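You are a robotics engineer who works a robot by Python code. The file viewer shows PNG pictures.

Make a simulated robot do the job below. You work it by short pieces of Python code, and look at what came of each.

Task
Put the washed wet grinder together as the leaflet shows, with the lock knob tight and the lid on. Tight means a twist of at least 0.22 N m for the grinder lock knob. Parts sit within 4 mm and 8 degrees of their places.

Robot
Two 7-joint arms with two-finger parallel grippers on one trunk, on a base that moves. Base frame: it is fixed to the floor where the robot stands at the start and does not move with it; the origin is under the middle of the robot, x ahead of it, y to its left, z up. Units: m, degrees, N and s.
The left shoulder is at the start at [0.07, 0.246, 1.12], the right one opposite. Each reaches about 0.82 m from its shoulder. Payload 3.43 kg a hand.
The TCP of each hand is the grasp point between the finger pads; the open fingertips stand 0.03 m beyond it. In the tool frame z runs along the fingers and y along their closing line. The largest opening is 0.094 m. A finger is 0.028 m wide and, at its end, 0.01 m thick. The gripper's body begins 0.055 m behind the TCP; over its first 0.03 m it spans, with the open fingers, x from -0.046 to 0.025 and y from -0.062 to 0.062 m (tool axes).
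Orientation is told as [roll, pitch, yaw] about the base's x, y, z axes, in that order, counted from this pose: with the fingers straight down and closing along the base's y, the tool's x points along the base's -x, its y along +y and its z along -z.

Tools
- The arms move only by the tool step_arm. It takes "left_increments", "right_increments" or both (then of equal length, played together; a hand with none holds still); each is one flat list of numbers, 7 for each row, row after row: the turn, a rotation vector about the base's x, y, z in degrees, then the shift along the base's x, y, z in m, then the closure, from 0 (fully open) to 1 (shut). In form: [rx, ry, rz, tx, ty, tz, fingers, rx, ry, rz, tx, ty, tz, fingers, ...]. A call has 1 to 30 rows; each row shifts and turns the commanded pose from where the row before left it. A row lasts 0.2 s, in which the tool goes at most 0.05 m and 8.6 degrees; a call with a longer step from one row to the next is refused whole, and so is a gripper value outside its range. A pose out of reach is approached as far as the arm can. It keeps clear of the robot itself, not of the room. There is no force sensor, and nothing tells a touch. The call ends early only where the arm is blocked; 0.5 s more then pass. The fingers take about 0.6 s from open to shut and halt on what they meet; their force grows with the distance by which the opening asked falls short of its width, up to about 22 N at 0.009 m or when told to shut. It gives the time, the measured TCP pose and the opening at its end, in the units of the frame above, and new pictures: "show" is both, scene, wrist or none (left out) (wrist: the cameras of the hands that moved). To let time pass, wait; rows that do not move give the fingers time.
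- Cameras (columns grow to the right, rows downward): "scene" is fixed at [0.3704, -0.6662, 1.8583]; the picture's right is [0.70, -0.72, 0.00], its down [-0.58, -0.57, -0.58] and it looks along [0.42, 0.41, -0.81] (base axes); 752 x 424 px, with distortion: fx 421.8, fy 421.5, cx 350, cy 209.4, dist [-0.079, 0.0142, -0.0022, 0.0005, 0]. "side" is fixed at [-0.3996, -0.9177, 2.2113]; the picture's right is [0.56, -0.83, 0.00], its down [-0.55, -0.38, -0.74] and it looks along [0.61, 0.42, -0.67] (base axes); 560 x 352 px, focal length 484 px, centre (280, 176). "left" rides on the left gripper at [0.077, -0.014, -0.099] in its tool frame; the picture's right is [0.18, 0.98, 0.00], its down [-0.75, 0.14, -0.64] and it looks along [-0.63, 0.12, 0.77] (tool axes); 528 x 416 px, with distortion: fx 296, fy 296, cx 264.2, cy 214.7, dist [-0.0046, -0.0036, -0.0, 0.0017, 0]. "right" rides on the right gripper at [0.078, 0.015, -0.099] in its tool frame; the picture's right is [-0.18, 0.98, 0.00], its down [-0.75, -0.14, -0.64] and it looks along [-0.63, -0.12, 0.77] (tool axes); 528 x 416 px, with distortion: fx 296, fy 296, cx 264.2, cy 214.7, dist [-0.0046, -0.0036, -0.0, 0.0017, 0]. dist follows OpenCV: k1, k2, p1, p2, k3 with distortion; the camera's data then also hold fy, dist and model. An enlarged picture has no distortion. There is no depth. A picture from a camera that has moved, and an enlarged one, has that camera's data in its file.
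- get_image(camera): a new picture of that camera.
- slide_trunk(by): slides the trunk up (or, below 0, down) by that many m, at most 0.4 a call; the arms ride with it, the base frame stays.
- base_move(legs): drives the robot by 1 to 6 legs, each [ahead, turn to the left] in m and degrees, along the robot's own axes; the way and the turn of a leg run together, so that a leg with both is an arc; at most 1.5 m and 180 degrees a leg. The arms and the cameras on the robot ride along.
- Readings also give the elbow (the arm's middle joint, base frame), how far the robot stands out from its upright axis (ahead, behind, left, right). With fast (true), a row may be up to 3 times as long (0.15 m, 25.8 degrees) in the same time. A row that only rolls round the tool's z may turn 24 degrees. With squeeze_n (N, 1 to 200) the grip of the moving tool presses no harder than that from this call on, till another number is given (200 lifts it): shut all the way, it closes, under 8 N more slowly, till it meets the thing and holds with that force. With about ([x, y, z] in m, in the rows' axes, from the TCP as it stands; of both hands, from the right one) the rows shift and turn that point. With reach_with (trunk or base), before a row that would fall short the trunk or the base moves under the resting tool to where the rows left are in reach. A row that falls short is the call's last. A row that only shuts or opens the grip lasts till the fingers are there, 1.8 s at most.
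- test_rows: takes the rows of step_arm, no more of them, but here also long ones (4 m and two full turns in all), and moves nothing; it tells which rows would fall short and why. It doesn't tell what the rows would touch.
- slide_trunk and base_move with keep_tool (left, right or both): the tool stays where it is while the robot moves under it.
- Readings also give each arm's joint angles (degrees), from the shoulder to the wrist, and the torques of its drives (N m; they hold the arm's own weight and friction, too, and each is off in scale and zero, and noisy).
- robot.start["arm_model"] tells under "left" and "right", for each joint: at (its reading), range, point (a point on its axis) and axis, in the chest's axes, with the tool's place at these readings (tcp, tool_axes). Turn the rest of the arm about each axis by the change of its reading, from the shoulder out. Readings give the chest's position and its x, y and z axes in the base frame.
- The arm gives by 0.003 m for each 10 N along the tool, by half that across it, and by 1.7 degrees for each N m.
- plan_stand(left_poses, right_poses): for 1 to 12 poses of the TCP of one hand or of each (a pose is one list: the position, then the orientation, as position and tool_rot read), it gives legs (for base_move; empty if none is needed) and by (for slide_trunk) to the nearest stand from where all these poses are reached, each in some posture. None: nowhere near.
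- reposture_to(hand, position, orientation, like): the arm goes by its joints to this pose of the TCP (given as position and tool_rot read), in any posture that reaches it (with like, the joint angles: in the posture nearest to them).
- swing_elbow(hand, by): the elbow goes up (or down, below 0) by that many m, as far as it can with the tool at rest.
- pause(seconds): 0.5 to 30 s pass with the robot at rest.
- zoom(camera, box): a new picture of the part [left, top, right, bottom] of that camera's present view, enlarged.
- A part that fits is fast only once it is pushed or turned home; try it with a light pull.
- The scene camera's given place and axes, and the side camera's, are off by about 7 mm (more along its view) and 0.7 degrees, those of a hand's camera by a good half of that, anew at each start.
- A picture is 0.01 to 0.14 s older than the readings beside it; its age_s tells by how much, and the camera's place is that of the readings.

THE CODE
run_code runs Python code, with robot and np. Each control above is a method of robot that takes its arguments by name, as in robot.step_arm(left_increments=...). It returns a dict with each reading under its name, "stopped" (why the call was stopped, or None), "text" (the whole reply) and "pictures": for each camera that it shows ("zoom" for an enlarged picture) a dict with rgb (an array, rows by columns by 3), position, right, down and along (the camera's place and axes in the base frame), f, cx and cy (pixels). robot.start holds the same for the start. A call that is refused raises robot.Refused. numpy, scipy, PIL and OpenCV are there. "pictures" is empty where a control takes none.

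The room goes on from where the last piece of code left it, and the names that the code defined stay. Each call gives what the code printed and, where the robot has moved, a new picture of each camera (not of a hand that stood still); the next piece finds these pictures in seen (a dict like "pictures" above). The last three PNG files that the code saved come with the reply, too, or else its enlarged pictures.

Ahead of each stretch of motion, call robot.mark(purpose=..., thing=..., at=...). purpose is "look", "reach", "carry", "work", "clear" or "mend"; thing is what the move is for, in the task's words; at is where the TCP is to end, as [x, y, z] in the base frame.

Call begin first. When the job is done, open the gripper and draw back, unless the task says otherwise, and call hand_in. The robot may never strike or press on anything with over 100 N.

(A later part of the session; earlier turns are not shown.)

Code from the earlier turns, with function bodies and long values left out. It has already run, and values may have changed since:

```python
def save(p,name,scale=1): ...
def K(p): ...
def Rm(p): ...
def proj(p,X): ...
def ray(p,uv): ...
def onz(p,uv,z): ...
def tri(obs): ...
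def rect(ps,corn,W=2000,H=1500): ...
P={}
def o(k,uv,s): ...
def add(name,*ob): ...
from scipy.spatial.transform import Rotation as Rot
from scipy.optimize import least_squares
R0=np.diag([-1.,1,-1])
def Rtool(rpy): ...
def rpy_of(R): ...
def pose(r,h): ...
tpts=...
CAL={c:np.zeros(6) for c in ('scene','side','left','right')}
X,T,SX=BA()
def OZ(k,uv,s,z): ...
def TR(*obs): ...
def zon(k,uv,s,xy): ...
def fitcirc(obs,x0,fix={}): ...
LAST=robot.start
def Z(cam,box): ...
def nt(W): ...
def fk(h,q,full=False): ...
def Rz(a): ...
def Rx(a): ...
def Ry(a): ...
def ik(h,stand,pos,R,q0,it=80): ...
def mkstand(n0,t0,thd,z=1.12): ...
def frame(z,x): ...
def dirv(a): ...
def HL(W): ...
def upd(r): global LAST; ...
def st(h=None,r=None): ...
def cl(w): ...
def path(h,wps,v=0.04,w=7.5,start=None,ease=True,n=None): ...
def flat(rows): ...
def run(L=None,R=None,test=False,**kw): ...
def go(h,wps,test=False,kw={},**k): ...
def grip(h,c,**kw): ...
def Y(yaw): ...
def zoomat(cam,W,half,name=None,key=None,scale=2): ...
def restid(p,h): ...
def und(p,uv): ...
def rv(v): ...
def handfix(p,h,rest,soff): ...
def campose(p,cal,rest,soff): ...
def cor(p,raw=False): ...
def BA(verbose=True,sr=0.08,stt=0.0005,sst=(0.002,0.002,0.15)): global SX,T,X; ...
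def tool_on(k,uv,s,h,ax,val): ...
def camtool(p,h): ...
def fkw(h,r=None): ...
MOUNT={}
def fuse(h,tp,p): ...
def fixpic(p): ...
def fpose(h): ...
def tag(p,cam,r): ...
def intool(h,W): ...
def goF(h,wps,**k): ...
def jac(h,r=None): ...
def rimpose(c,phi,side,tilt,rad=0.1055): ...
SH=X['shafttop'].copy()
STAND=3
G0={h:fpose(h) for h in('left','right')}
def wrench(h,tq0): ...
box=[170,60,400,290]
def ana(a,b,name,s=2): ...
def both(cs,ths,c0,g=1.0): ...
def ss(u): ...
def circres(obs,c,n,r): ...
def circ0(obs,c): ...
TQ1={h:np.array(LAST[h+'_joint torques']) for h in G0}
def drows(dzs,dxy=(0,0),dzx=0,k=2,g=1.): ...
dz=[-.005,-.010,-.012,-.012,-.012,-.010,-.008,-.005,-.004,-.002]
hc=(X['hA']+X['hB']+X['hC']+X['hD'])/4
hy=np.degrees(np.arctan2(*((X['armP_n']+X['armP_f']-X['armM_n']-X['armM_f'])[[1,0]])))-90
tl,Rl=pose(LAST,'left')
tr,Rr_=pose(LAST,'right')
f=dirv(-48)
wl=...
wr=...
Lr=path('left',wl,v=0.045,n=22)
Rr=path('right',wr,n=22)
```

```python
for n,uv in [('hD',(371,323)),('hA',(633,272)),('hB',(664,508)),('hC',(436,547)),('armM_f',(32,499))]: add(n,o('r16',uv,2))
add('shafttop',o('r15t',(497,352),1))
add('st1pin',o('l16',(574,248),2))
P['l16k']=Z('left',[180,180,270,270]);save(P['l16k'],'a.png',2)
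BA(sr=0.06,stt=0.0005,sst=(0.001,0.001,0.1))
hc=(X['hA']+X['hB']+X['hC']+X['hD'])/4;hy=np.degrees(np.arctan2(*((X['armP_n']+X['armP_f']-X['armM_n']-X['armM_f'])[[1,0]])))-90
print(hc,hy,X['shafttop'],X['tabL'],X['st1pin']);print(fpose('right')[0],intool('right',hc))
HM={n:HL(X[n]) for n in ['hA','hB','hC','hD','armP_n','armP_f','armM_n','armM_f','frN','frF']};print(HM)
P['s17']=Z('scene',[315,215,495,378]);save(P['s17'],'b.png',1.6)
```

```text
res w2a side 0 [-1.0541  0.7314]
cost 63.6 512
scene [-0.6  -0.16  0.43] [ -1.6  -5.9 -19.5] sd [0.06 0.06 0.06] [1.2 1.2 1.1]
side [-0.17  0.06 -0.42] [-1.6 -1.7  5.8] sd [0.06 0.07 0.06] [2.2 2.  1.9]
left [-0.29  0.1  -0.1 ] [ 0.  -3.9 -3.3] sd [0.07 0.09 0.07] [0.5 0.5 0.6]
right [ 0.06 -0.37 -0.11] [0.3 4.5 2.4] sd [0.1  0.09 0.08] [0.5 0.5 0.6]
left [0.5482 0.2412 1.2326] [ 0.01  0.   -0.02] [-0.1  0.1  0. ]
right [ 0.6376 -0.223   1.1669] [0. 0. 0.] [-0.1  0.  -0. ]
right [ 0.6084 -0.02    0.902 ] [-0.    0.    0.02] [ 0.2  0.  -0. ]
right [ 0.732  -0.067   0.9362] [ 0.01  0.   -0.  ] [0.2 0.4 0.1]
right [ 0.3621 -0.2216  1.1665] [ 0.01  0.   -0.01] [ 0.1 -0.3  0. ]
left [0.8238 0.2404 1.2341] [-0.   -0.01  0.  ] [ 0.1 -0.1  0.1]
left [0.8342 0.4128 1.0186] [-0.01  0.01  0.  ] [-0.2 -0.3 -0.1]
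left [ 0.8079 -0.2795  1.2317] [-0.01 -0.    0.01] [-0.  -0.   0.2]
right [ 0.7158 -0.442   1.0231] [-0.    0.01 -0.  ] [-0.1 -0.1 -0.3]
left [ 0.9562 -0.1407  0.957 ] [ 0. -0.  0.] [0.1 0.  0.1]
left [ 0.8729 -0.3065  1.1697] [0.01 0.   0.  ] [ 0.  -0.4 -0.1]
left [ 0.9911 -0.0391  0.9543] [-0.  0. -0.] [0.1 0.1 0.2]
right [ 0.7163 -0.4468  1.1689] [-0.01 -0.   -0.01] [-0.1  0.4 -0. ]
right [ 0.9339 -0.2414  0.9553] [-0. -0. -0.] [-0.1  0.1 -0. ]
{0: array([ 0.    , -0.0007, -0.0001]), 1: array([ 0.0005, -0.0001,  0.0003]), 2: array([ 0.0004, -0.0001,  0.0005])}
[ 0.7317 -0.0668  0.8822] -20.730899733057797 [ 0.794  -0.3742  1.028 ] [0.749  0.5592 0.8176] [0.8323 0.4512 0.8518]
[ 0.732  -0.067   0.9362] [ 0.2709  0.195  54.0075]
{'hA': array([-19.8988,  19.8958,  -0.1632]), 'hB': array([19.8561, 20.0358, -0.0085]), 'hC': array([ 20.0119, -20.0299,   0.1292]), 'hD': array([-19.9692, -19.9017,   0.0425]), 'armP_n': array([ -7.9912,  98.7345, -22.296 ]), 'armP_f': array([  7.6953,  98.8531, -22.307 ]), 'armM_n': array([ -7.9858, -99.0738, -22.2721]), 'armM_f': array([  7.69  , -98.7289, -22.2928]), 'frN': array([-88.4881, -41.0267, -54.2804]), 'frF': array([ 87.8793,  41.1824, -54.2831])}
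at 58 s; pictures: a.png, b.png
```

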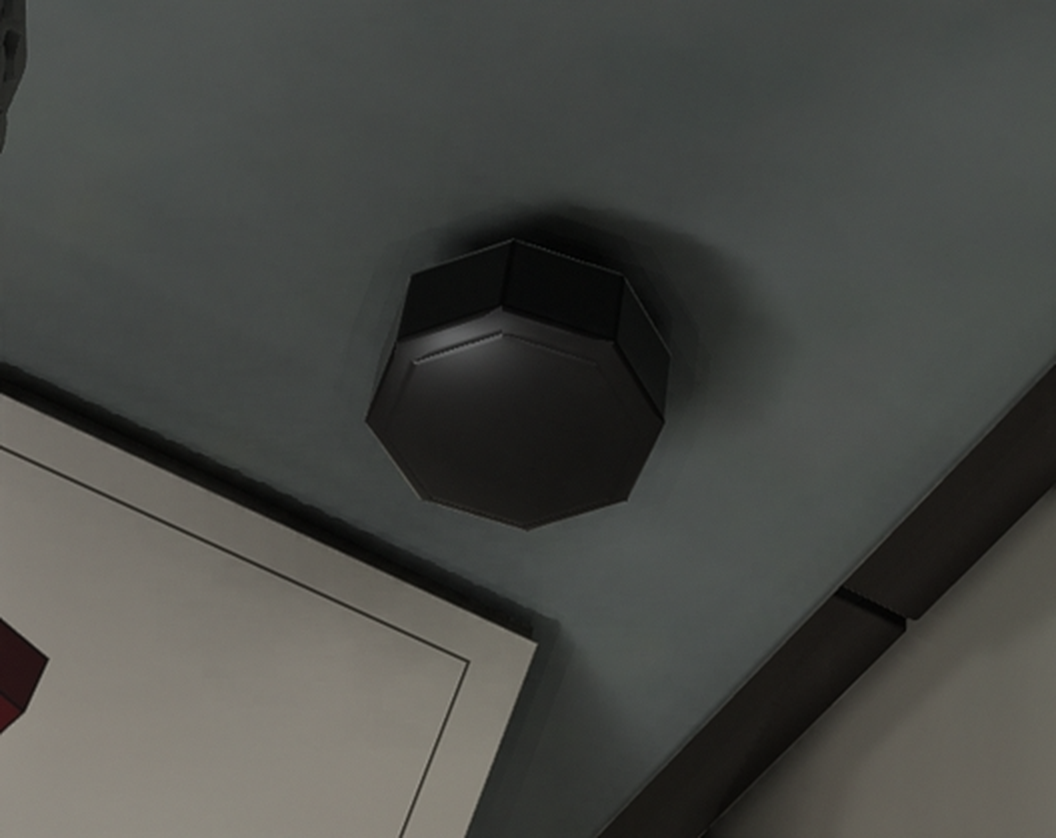

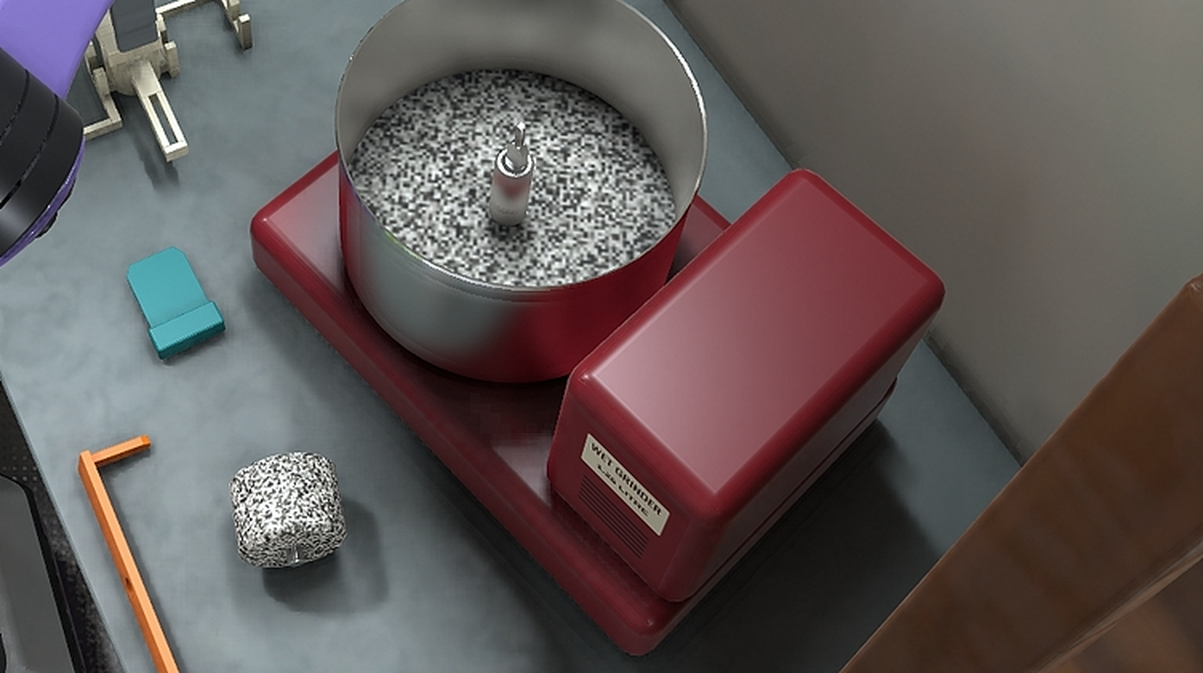

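```python
def ang(a,b): d=b-a;return np.degrees(np.arctan2(d[1],d[0]))
print('base yaw',ang(OZ('s17',(573,372),1.6,1.045),OZ('s17',(788,175),1.6,1.045)),ang(OZ('s17',(258,266),1.6,.825),OZ('s17',(620,645),1.6,.825))+90,ang(OZ('s_base',(20,337),1.6,.883),OZ('s_base',(440,2),1.6,.883)),ang(OZ('l5_shaft',(740,836),2,.883),OZ('l5_shaft',(1054,609),2,.883))-90)
print('housing',OZ('s17',(573,372),1.6,1.048),TR(o('s17',(585,376),1.6),o('d14',(733,567),2)),TR(o('s17',(800,170),1.6),o('d14',(930,328),2)))
goF('right',[([hc[0],hc[1],hc[2]+0.0098],Y(hy),None)],n=4)
grip('right',1.0)
bx=[100,30,440,260]
P['r18']=Z('right',bx)
robot.mark(purpose='carry',thing='roller holder',at=[0.794,-0.374,1.0135])
t,R=pose(LAST,'right')
go('right',[(t+[0,0,0.025],None,None)],n=3)
P['r19']=Z('right',bx);ana('r18','r19','a.png');save(P['r19'],'b.png',2)
```

```text
base yaw -3.081407473876484 -3.101100266252928 -2.3576518002409044 -2.912756900524556
housing [ 0.6917 -0.499   1.048 ] (array([ 0.6998, -0.5032,  1.035 ]), [0.0009804895018705585, 0.0009804895018704495]) (array([ 0.8778, -0.5107,  1.0399]), [0.001123554489531901, 0.001123554489531784])
right [ 0.733  -0.0677  0.8931] [-0.1, 0.2, -20.6] w 0.0575 q [114.5, -12.6, 56.7, 76.6, -32.9, -73.4, 89.6] tq [13.98, 4.34, 5.03, -3.47, 0.22, 0.11, -0.08] el [0.514, -0.2777, 1.2237]
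right [ 0.7324 -0.0687  0.8931] [0.1, -0.1, -20.6] w 0.0394 q [114.6, -12.5, 56.7, 76.8, -32.9, -73.3, 89.4] tq [12.9, 3.4, 4.6, -3.29, -0.09, 0.5, 0.0] el [0.5112, -0.2802, 1.2225]
right [ 0.7318 -0.0679  0.916 ] [0.1, 0.0, -20.6] w 0.0394 q [116.9, -11.2, 58.7, 77.5, -31.1, -76.1, 90.1] tq [15.69, 4.76, 6.46, -5.2, 0.24, -0.04, -0.07] el [0.5119, -0.2849, 1.2332]
at 61 s; pictures: scene, right, side, a.png, b.png
```

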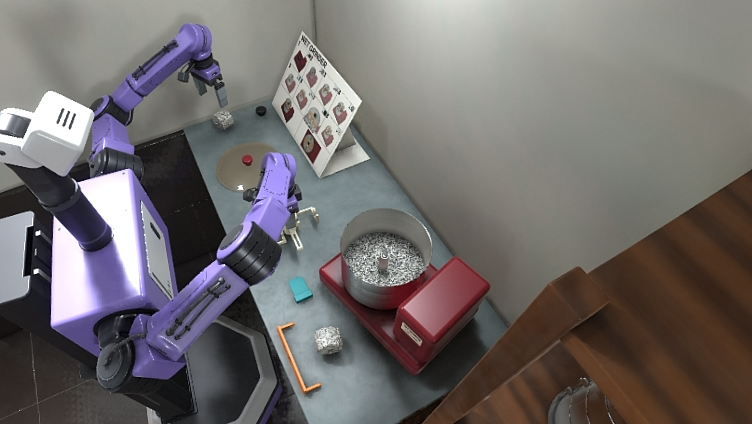

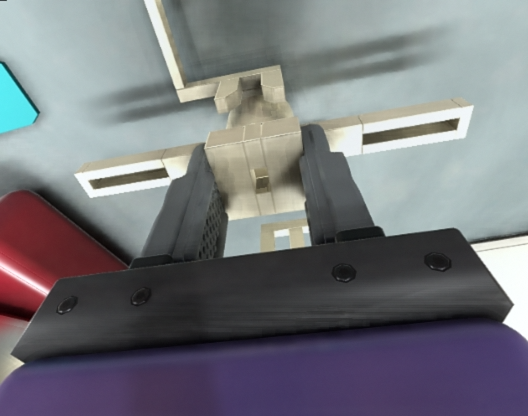

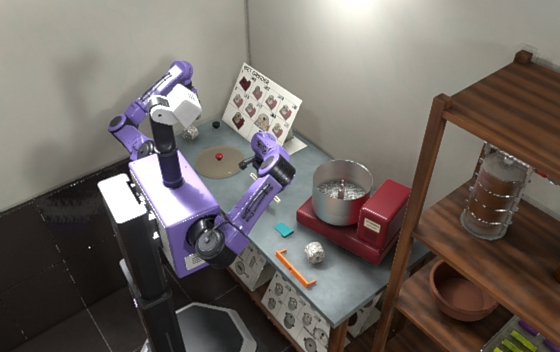

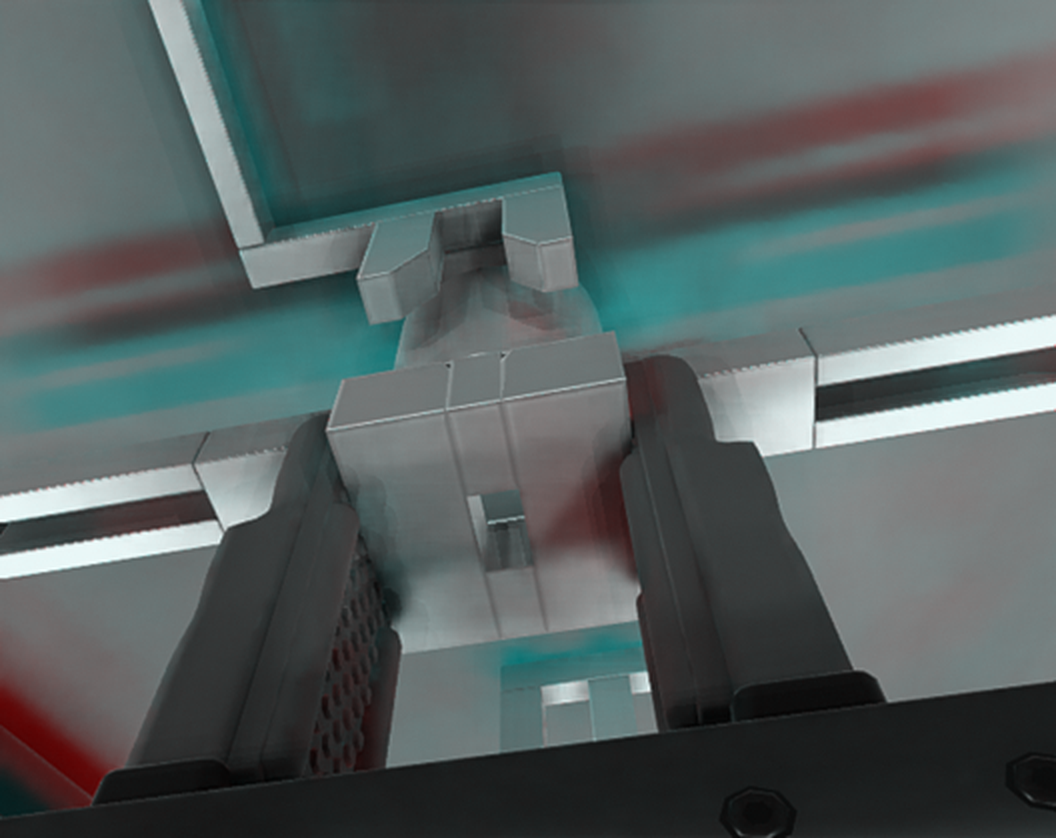

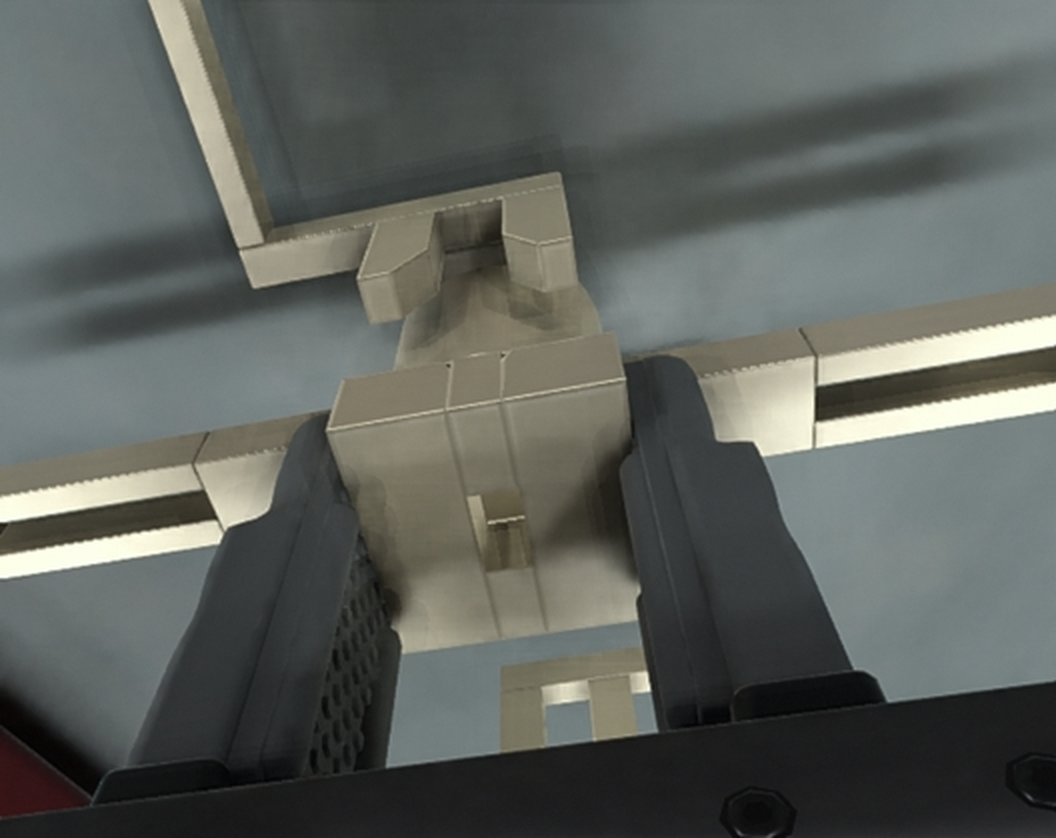

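```python
def rawcam(p):
    Rr,O=campose(p,CAL,{},{});q=dict(p);q['right'],q['down'],q['along']=Rr;q['position']=O;return q
def pnp(obs,R0_,t0,h=None,fixup=False):
    """obs: (key,uv,scale,model mm). pose in world, or in tool frame of h"""
    def f(x):
        R=rv(np.array([0,0,x[2]]) if fixup else x[:3])@R0_;r=[]
        for k,uv,s,m in obs:
            p,u=o(k,uv,s);W=R@(np.array(m)/1000)+x[3:]
            if h: t,Rt=p['poses'][h];W=t+Rt@W
            q=rawcam(p) if (p['cam'] in MOUNT and (h or p['stand']==STAND)) else cor(p)
            r+=list((proj(q,W)[0]-u)/q['f']*np.linalg.norm(W-q['position'])*1000)
        return np.array(r+[x[0]*1e-3,x[1]*1e-3])
    s=least_squares(f,np.r_[0,0,0,t0],x_scale=.001,loss='soft_l1',f_scale=0.4);x=s.x
    print('pnp res mm',np.abs(s.fun).max().round(2),'rot',np.degrees(x[:3]).round(2),'t',(x[3:]*1000).round(1))
    return rv(np.array([0,0,x[2]]) if fixup else x[:3])@R0_,x[3:]
ob=[('r19',(328,429),2,(-20,-20,0)),('r19',(626,378),2,(-20,20,0)),('r19',(467,496),2,(-6.4,-3.25,0)),('r19',(521,489),2,(-6.4,3.25,0)),('r19',(531,567),2,(6.4,3.25,0)),('r19',(485,573),2,(6.4,-3.25,0)),('r19',(196,462),2,(-7.85,-50,-22.3)),('r19',(817,357),2,(-7.85,50,-22.3)),('r19',(813,449),2,(7.85,50,-22.3)),('r19',(252,288),2,(-25,-41,-54.3))]
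Rh,th_=pnp(ob,R0,[0,0,.011],'right')
def place(Rpart_w,p_w,Rh,th_):
    Rt=Rpart_w@Rh.T;return np.array(p_w)-Rt@th_,Rt
SH=X['shafttop'].copy();BY=-3.0
pt,Rt=place(Rz(BY-90),[SH[0],SH[1],1.108],Rh,th_);print(pt,rpy_of(Rt))
t,R=pose(LAST,'right')
wps=[(t+[0,-0.005,0.10],None,None),([0.74,-0.13,1.125],Y(-40),None),([0.785,-0.33,1.13],Y(-88),None),(pt,Rt,None)]
goF('right',wps,test=True)
```

```text
pnp res mm 0.7 rot [-0.06 -1.11 -0.03] t [ 0.9 -0.1 10.6]
[ 0.7941 -0.3753  1.1185] [ -0.0584   1.1065 -93.0262]
15 rows: every row is in reach
at 61 s; pictures: scene, side
```

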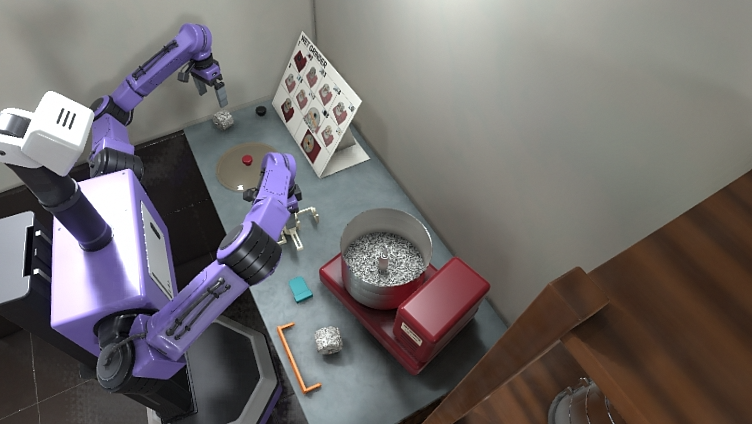

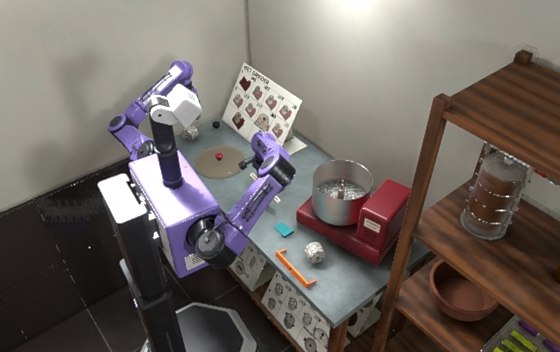

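```python
Rh,th_=pnp(ob[:-1],R0,[0,0,.011],'right',fixup=True)
pt,Rt=place(Rz(BY-90),[SH[0],SH[1],1.104],Rh,th_);print(pt,rpy_of(Rt))
wps=[(t+[0,-0.005,0.10],None,None),([0.74,-0.13,1.125],Y(-40),None),([0.785,-0.33,1.13],Y(-88),None),(pt,Rt,None)]
goF('right',wps)
P['r20']=Z('right',bx);ana('r19','r20','a.png')
zoomat('scene',[SH[0],SH[1],1.06],62,'b.png','s20',1.6)
zoomat('side',[SH[0],SH[1],1.06],46,'c.png','d20',2)
print(fpose('right')[0],rpy_of(fpose('right')[1]))
```

```text
pnp res mm 0.61 rot [0.   0.   0.32] t [ 0.8 -0.  10.7]
[ 0.794  -0.375   1.1147] [  0.      0.    -92.681]
right [ 0.7935 -0.3748  1.1161] [-0.1, -0.4, -92.6] w 0.0394 q [128.2, 5.8, 40.9, 48.3, 0.5, -109.1, 128.3] tq [19.1, 2.28, 3.51, -6.55, 0.05, 0.15, -0.1] el [0.4586, -0.361, 1.2834]
[ 0.7933 -0.3758  1.1155] [ -0.0727  -0.4034 -92.6125]
at 65 s; pictures: scene, right, side, a.png, b.png, c.png
```

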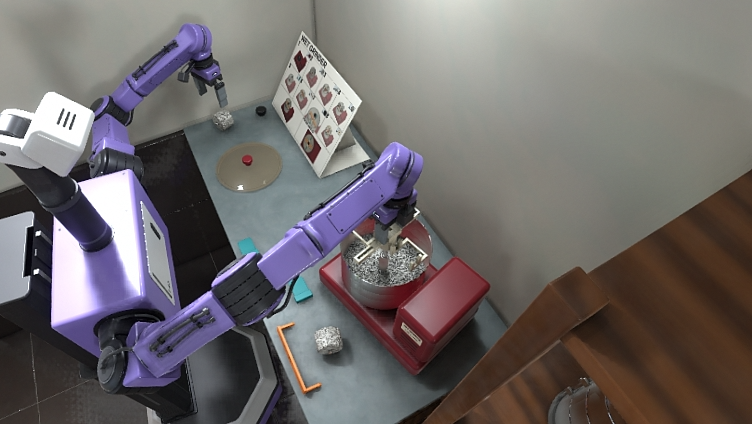

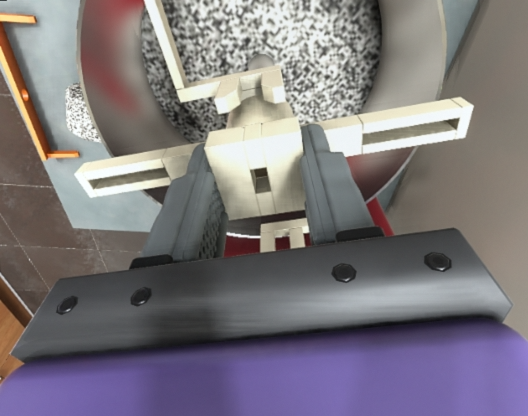

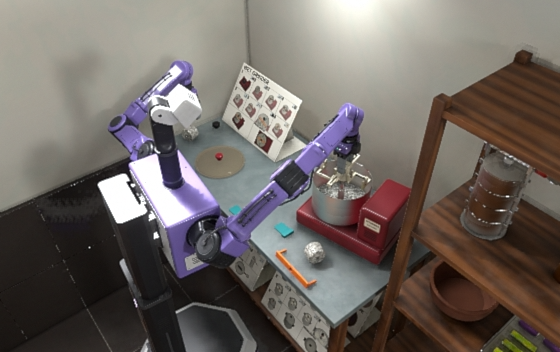

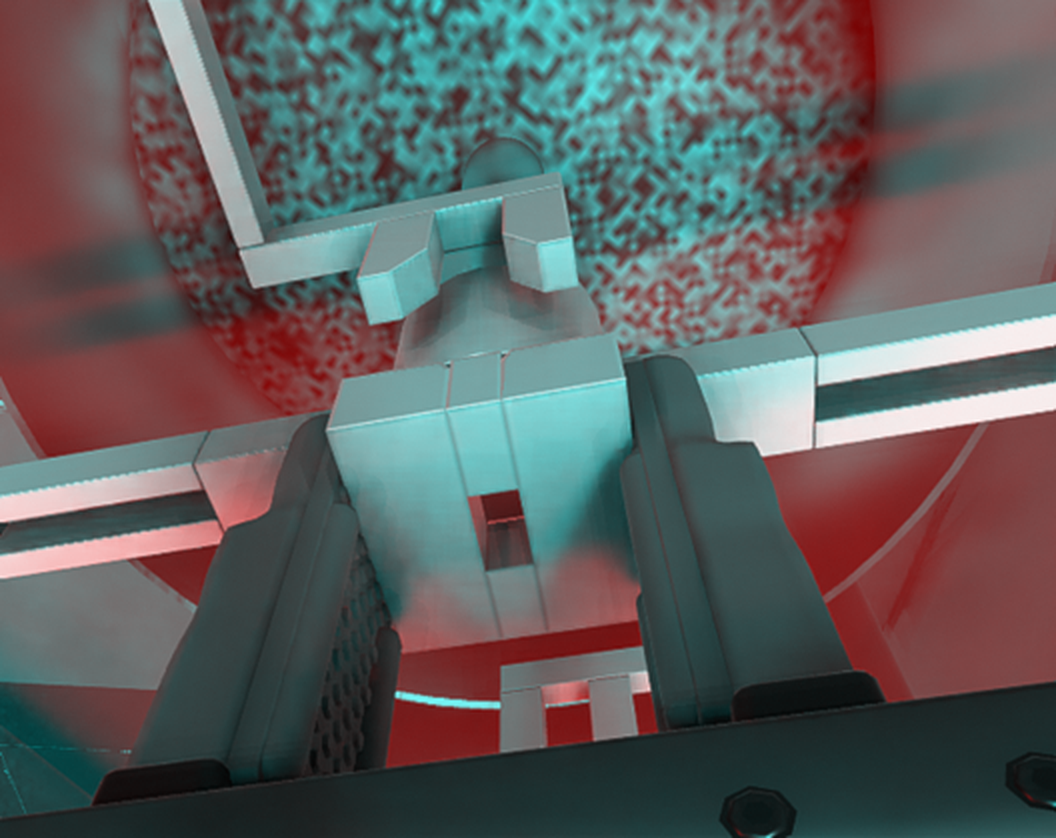

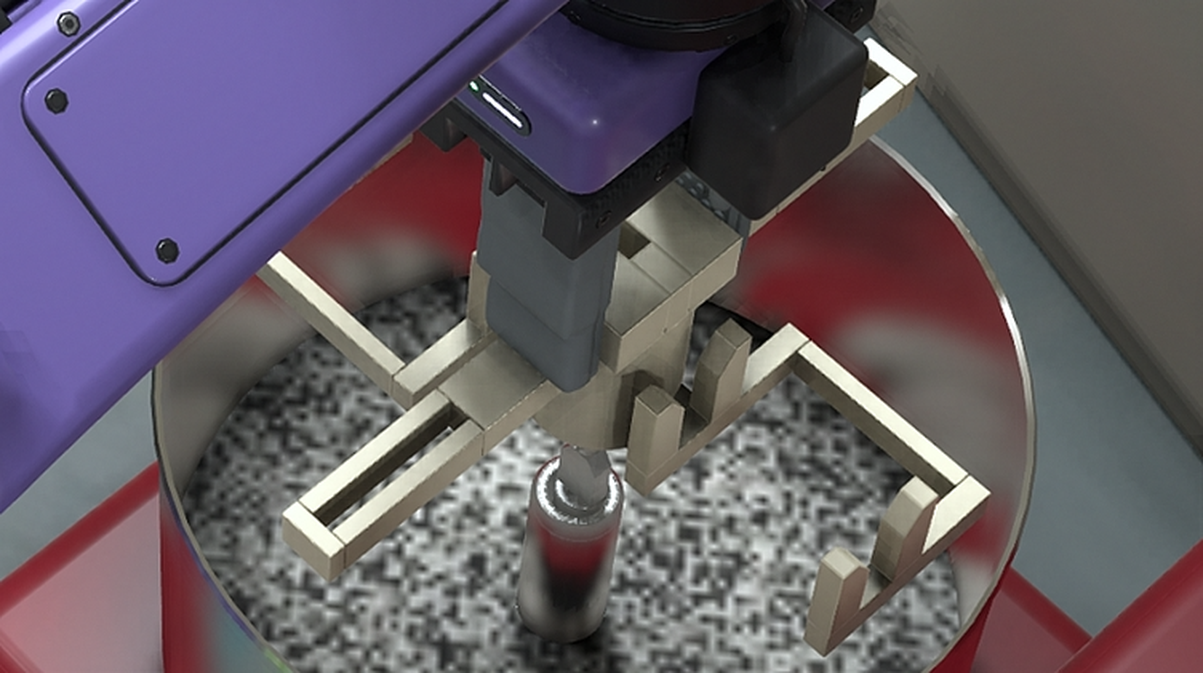

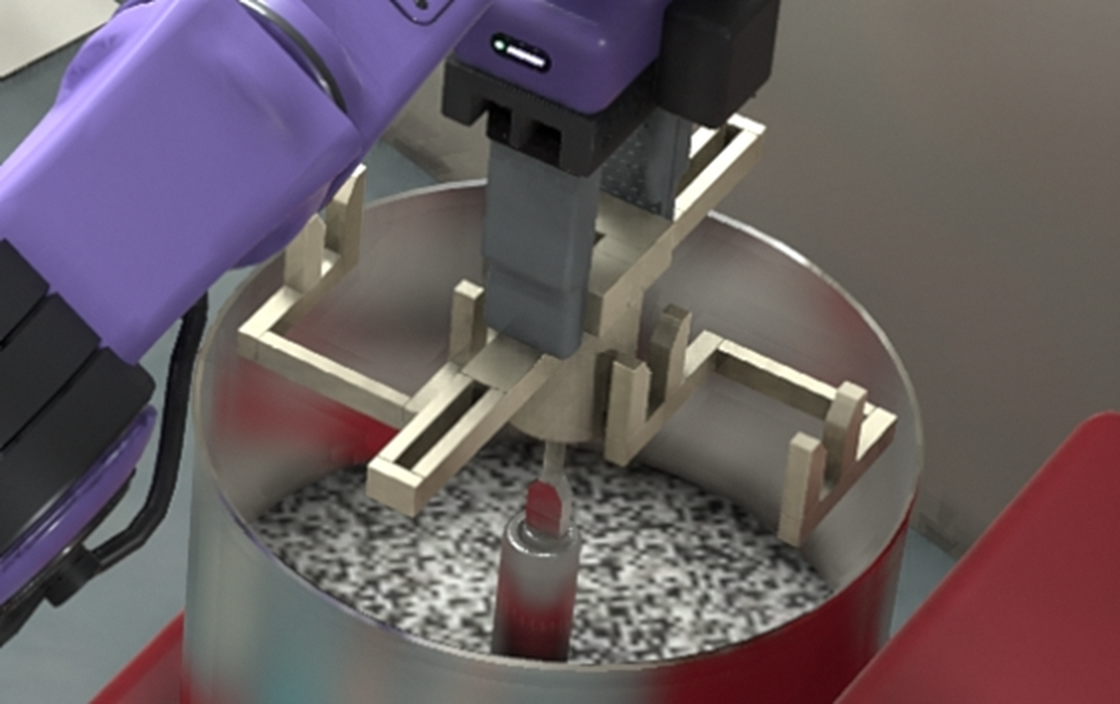

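```python
za=-22.3
ob2=[('s20',(283,513),1.6,(-7.85,-98.9,za)),('s20',(333,559),1.6,(7.85,-98.9,za)),('s20',(917,75),1.6,(7.85,98.9,za)),('s20',(872,37),1.6,(-7.85,98.9,za)),('s20',(741,238),1.6,(20,20,0)),('s20',(990,493),1.6,(88.1,41.1,-54.3)),
('d20',(369,465),2,(-7.85,-98.9,za)),('d20',(416,487),2,(7.85,-98.9,za)),('d20',(765,127),2,(7.85,98.9,za)),('d20',(896,418),2,(88.1,41.1,-54.3)),('d20',(239,330),2,(-88.1,-41.1,-54.3))]
pnp(ob2,Rz(-93),[.794,-.374,1.104])
ob3=ob2+[('r20',)+x[1:] for x in ob[:-1]]
Rw,tw=pnp(ob3,Rz(-93),[.794,-.374,1.104])
ft,fR=fpose('right');print('by hand',ft+fR@th_,Rot.from_matrix(fR@Rh@Rz(93)).as_rotvec()*57.3,'shaft',SH)
print('bottom',tw+Rw@[0,0,-.0645],ft+fR@(th_+Rh@[0,0,-.0645]))
```

```text
pnp res mm 0.69 rot [0.25 0.32 0.53] t [ 793.8 -374.9 1104.9]
pnp res mm 0.78 rot [0.02 0.2  0.41] t [ 793.4 -375.  1105.2]
by hand [ 0.7932 -0.375   1.1048] [-0.3996  0.0913  0.0682] shaft [ 0.794  -0.3742  1.028 ]
bottom [ 0.7932 -0.3749  1.0407] [ 0.7931 -0.3755  1.0403]
at 65 s; pictures: none, as the robot has not moved
```

```python
TQ=np.array(LAST['right_joint torques']);z0=fpose('right')[0][2]
dz=[-.012,-.018,-.014,-.008,-.005,-.004,-.004,-.004]
run(R=drows(dz,(.0007,.0009)));st('right')
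print(fpose('right')[0],z0-fpose('right')[0][2],wrench('right',TQ))
P['r21']=Z('right',bx);ana('r20','r21','a.png')
```

```text
right [ 0.7936 -0.3737  1.0456] [-0.1, -0.4, -92.5] w 0.0394 q [125.3, 8.5, 40.2, 57.4, -8.2, -96.2, 125.4] tq [18.89, 1.04, 4.34, -6.7, 0.24, -0.02, -0.08] el [0.4572, -0.3781, 1.2696]
[ 0.7936 -0.3742  1.0463] 0.06917348740228468 (array([ 1.6503,  1.8712, -0.2629]), np.float64(-0.03293091590178518))
at 67 s; pictures: scene, right, side, a.png
```

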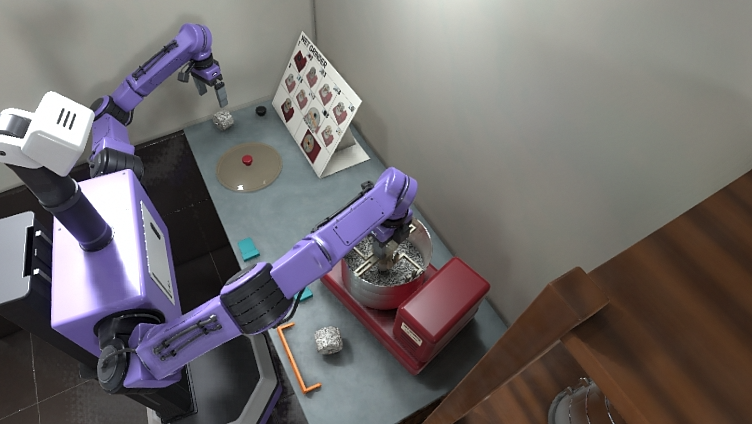

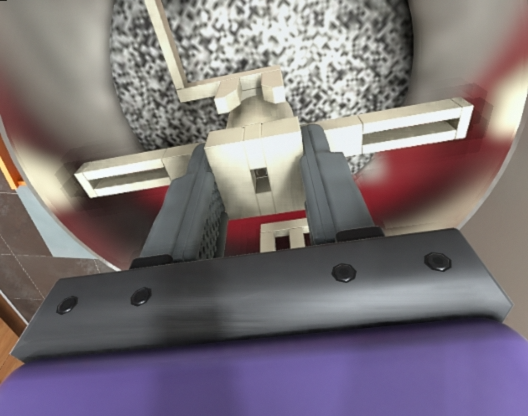

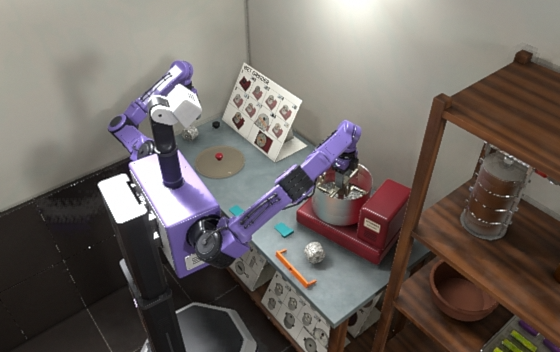

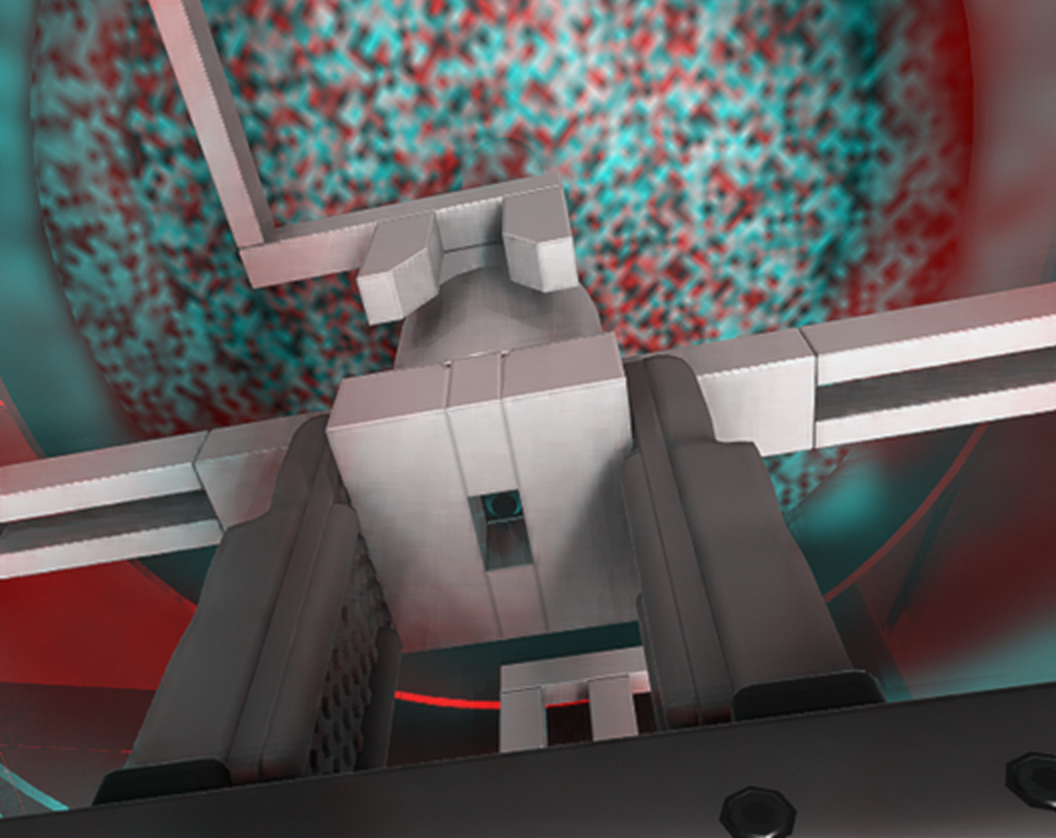

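```python
dz=[-.006,-.007,-.006,-.006,-.005,-.004]
run(R=drows(dz));st('right')
print(fpose('right')[0],z0-fpose('right')[0][2],wrench('right',TQ))
P['r22']=Z('right',bx);ana('r21','r22','a.png')
zoomat('right',[SH[0],SH[1],1.01],50,'b.png','r22z')
```

```text
right [ 0.7943 -0.3742  1.0142] [0.0, -0.4, -92.5] w 0.0394 q [123.4, 8.5, 38.8, 59.4, -10.7, -90.7, 123.6] tq [17.02, 0.56, 3.8, -5.77, 0.2, 0.15, -0.05] el [0.4636, -0.38, 1.2606]
[ 0.7943 -0.3746  1.0146] 0.1008739141231152 (array([ 2.3161,  2.1398, -3.9052]), np.float64(-3.4282169841624617))
at 69 s; pictures: scene, right, side, a.png, b.png
```

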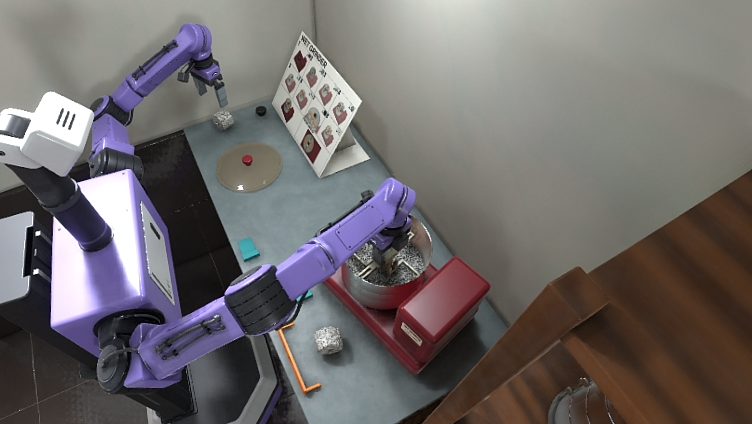

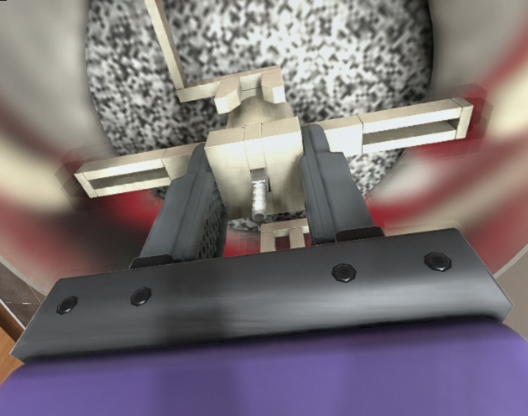

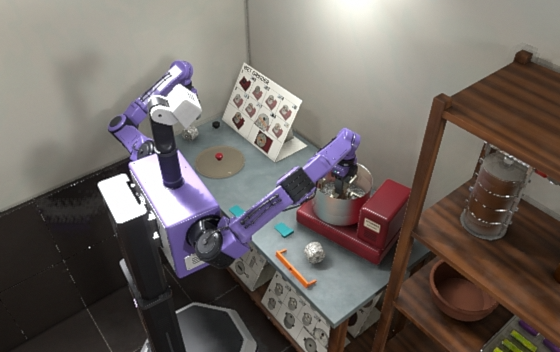

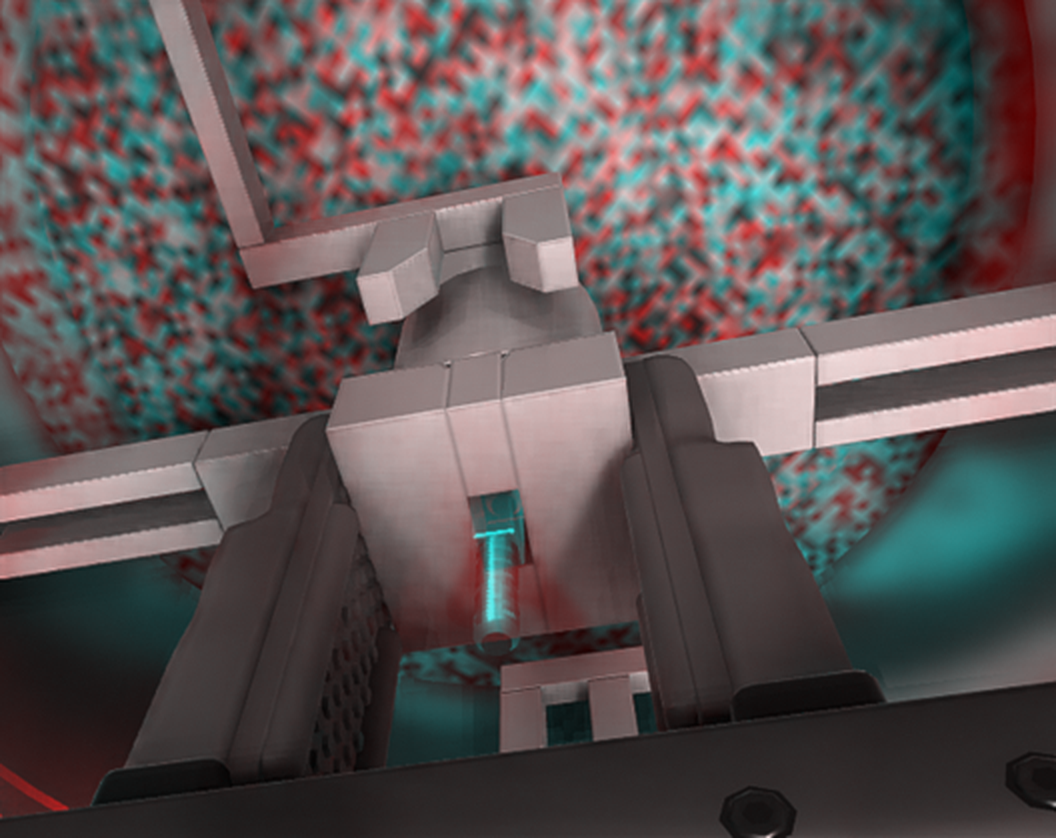

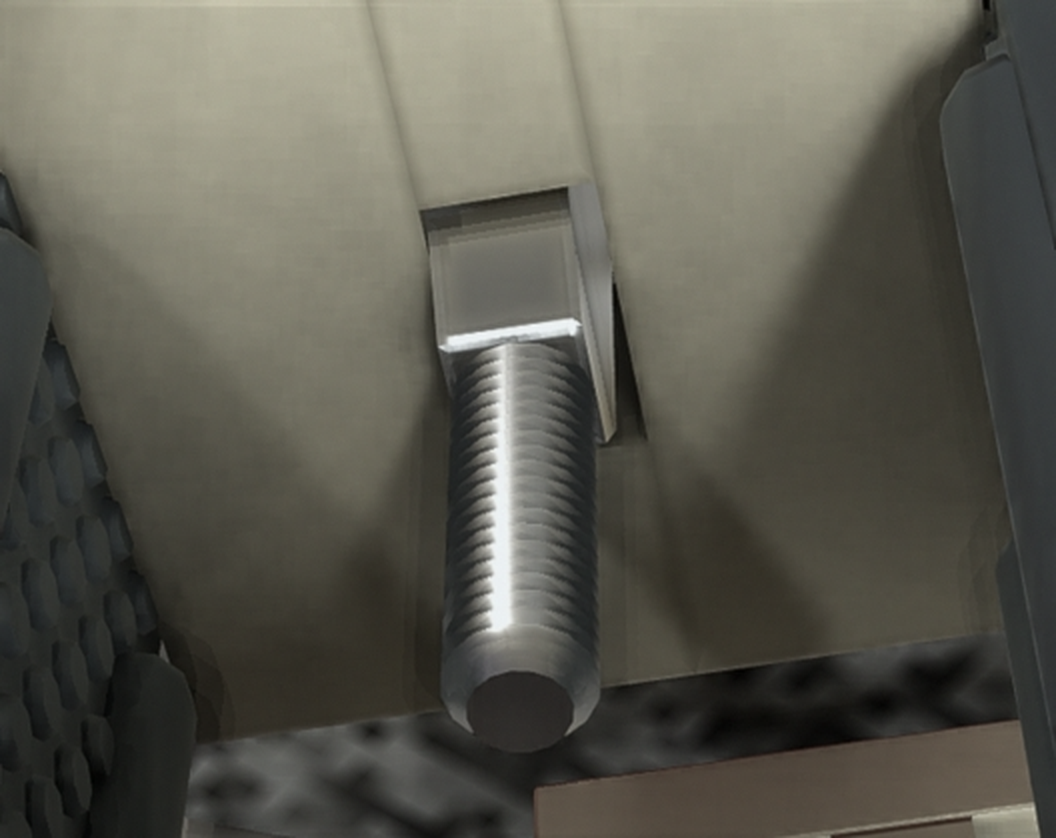

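```python
add('shafttop',o('r22z',(521,711),2));add('st2pin',o('r5_bar',(746,431),2))
tpts['RLED'][3].extend([o('s20',(473,87),1.6),o('d20',(499,44),2)])
BA(False,sr=0.06,stt=0.0005,sst=(0.001,0.001,0.1));print(X['shafttop'],X['st2pin'],X['st1pin'])
a=X['st2pin'];b=OZ('r_stone',(668,503),2,a[2]);print(b,np.linalg.norm(b-a),ang(a,b))
t5,R5=P['s5_lg']['poses']['left']
for u1,u2 in[((462,350),(502,324)),((706,370),(676,317)),((826,241),(737,230)),((495,450),(537,391)),((654,466),(651,387))]: print(R5.T@(TR(o('s5_lg',u1,1.6),o('d5_lg',u2,2))[0]-t5)*1000)
S2c=(a+b)/2;S2y=ang(b,a)
robot.mark(purpose='clear',thing='roller holder',at=[0.794,-0.375,1.085])
run(R=[[0]*6+[cl(0.052)]])
t,R=pose(LAST,'right')
robot.mark(purpose='reach',thing='roller stone',at=[float(S2c[0]),float(S2c[1]),float(S2c[2]+0.016)])
wps=[(t+[0,0,0.068],None,None),([0.66,-0.385,1.085],Y(-112),0.),([S2c[0],S2c[1],1.0],Y(S2y),None),([S2c[0],S2c[1],0.935],None,None)]
rr=go('right',wps,test=True)
if 'every row is in reach' in rr['text']:
    go('right',wps)
    zoomat('right',S2c,130,'a.png','r23')
    zoomat('scene',[SH[0],SH[1],0.99],62,'b.png','s23',1.6)
    zoomat('side',[SH[0],SH[1],0.99],46,'c.png','d23',2)
```

```text
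res w2a side 0 [-1.0449  0.71  ]
  res w2c side 0 [ 1.1429 -0.4698]
[ 0.7939 -0.3741  1.0285] [ 0.5605 -0.4189  0.8524] [0.8323 0.4511 0.8524]
[ 0.5972 -0.366   0.8524] 0.06433009322545481 55.182654445913
[ 23.3361 -48.767  -57.1887]
[-24.3782 -46.9597 -55.4596]
[-45.7874 -15.2255 -61.11  ]
[ 15.1945 -62.902  -44.7535]
[-15.9271 -62.7182 -44.0133]
12 rows: every row is in reach
STOPPED stopped in row 10 (right hand): the arm was blocked; the commanded pose is now the measured one
right [ 0.6238 -0.3887  1.0587] [6.2, 2.9, -118.3] w 0.0938 q [160.5, 30.9, 25.1, 110.7, -20.6, -72.1, 149.4] tq [11.07, -2.96, 5.41, -5.75, -0.02, 0.34, -0.01] el [0.2891, -0.4245, 1.3515]
at 71 s; pictures: scene, right, side, a.png, b.png, c.png
```

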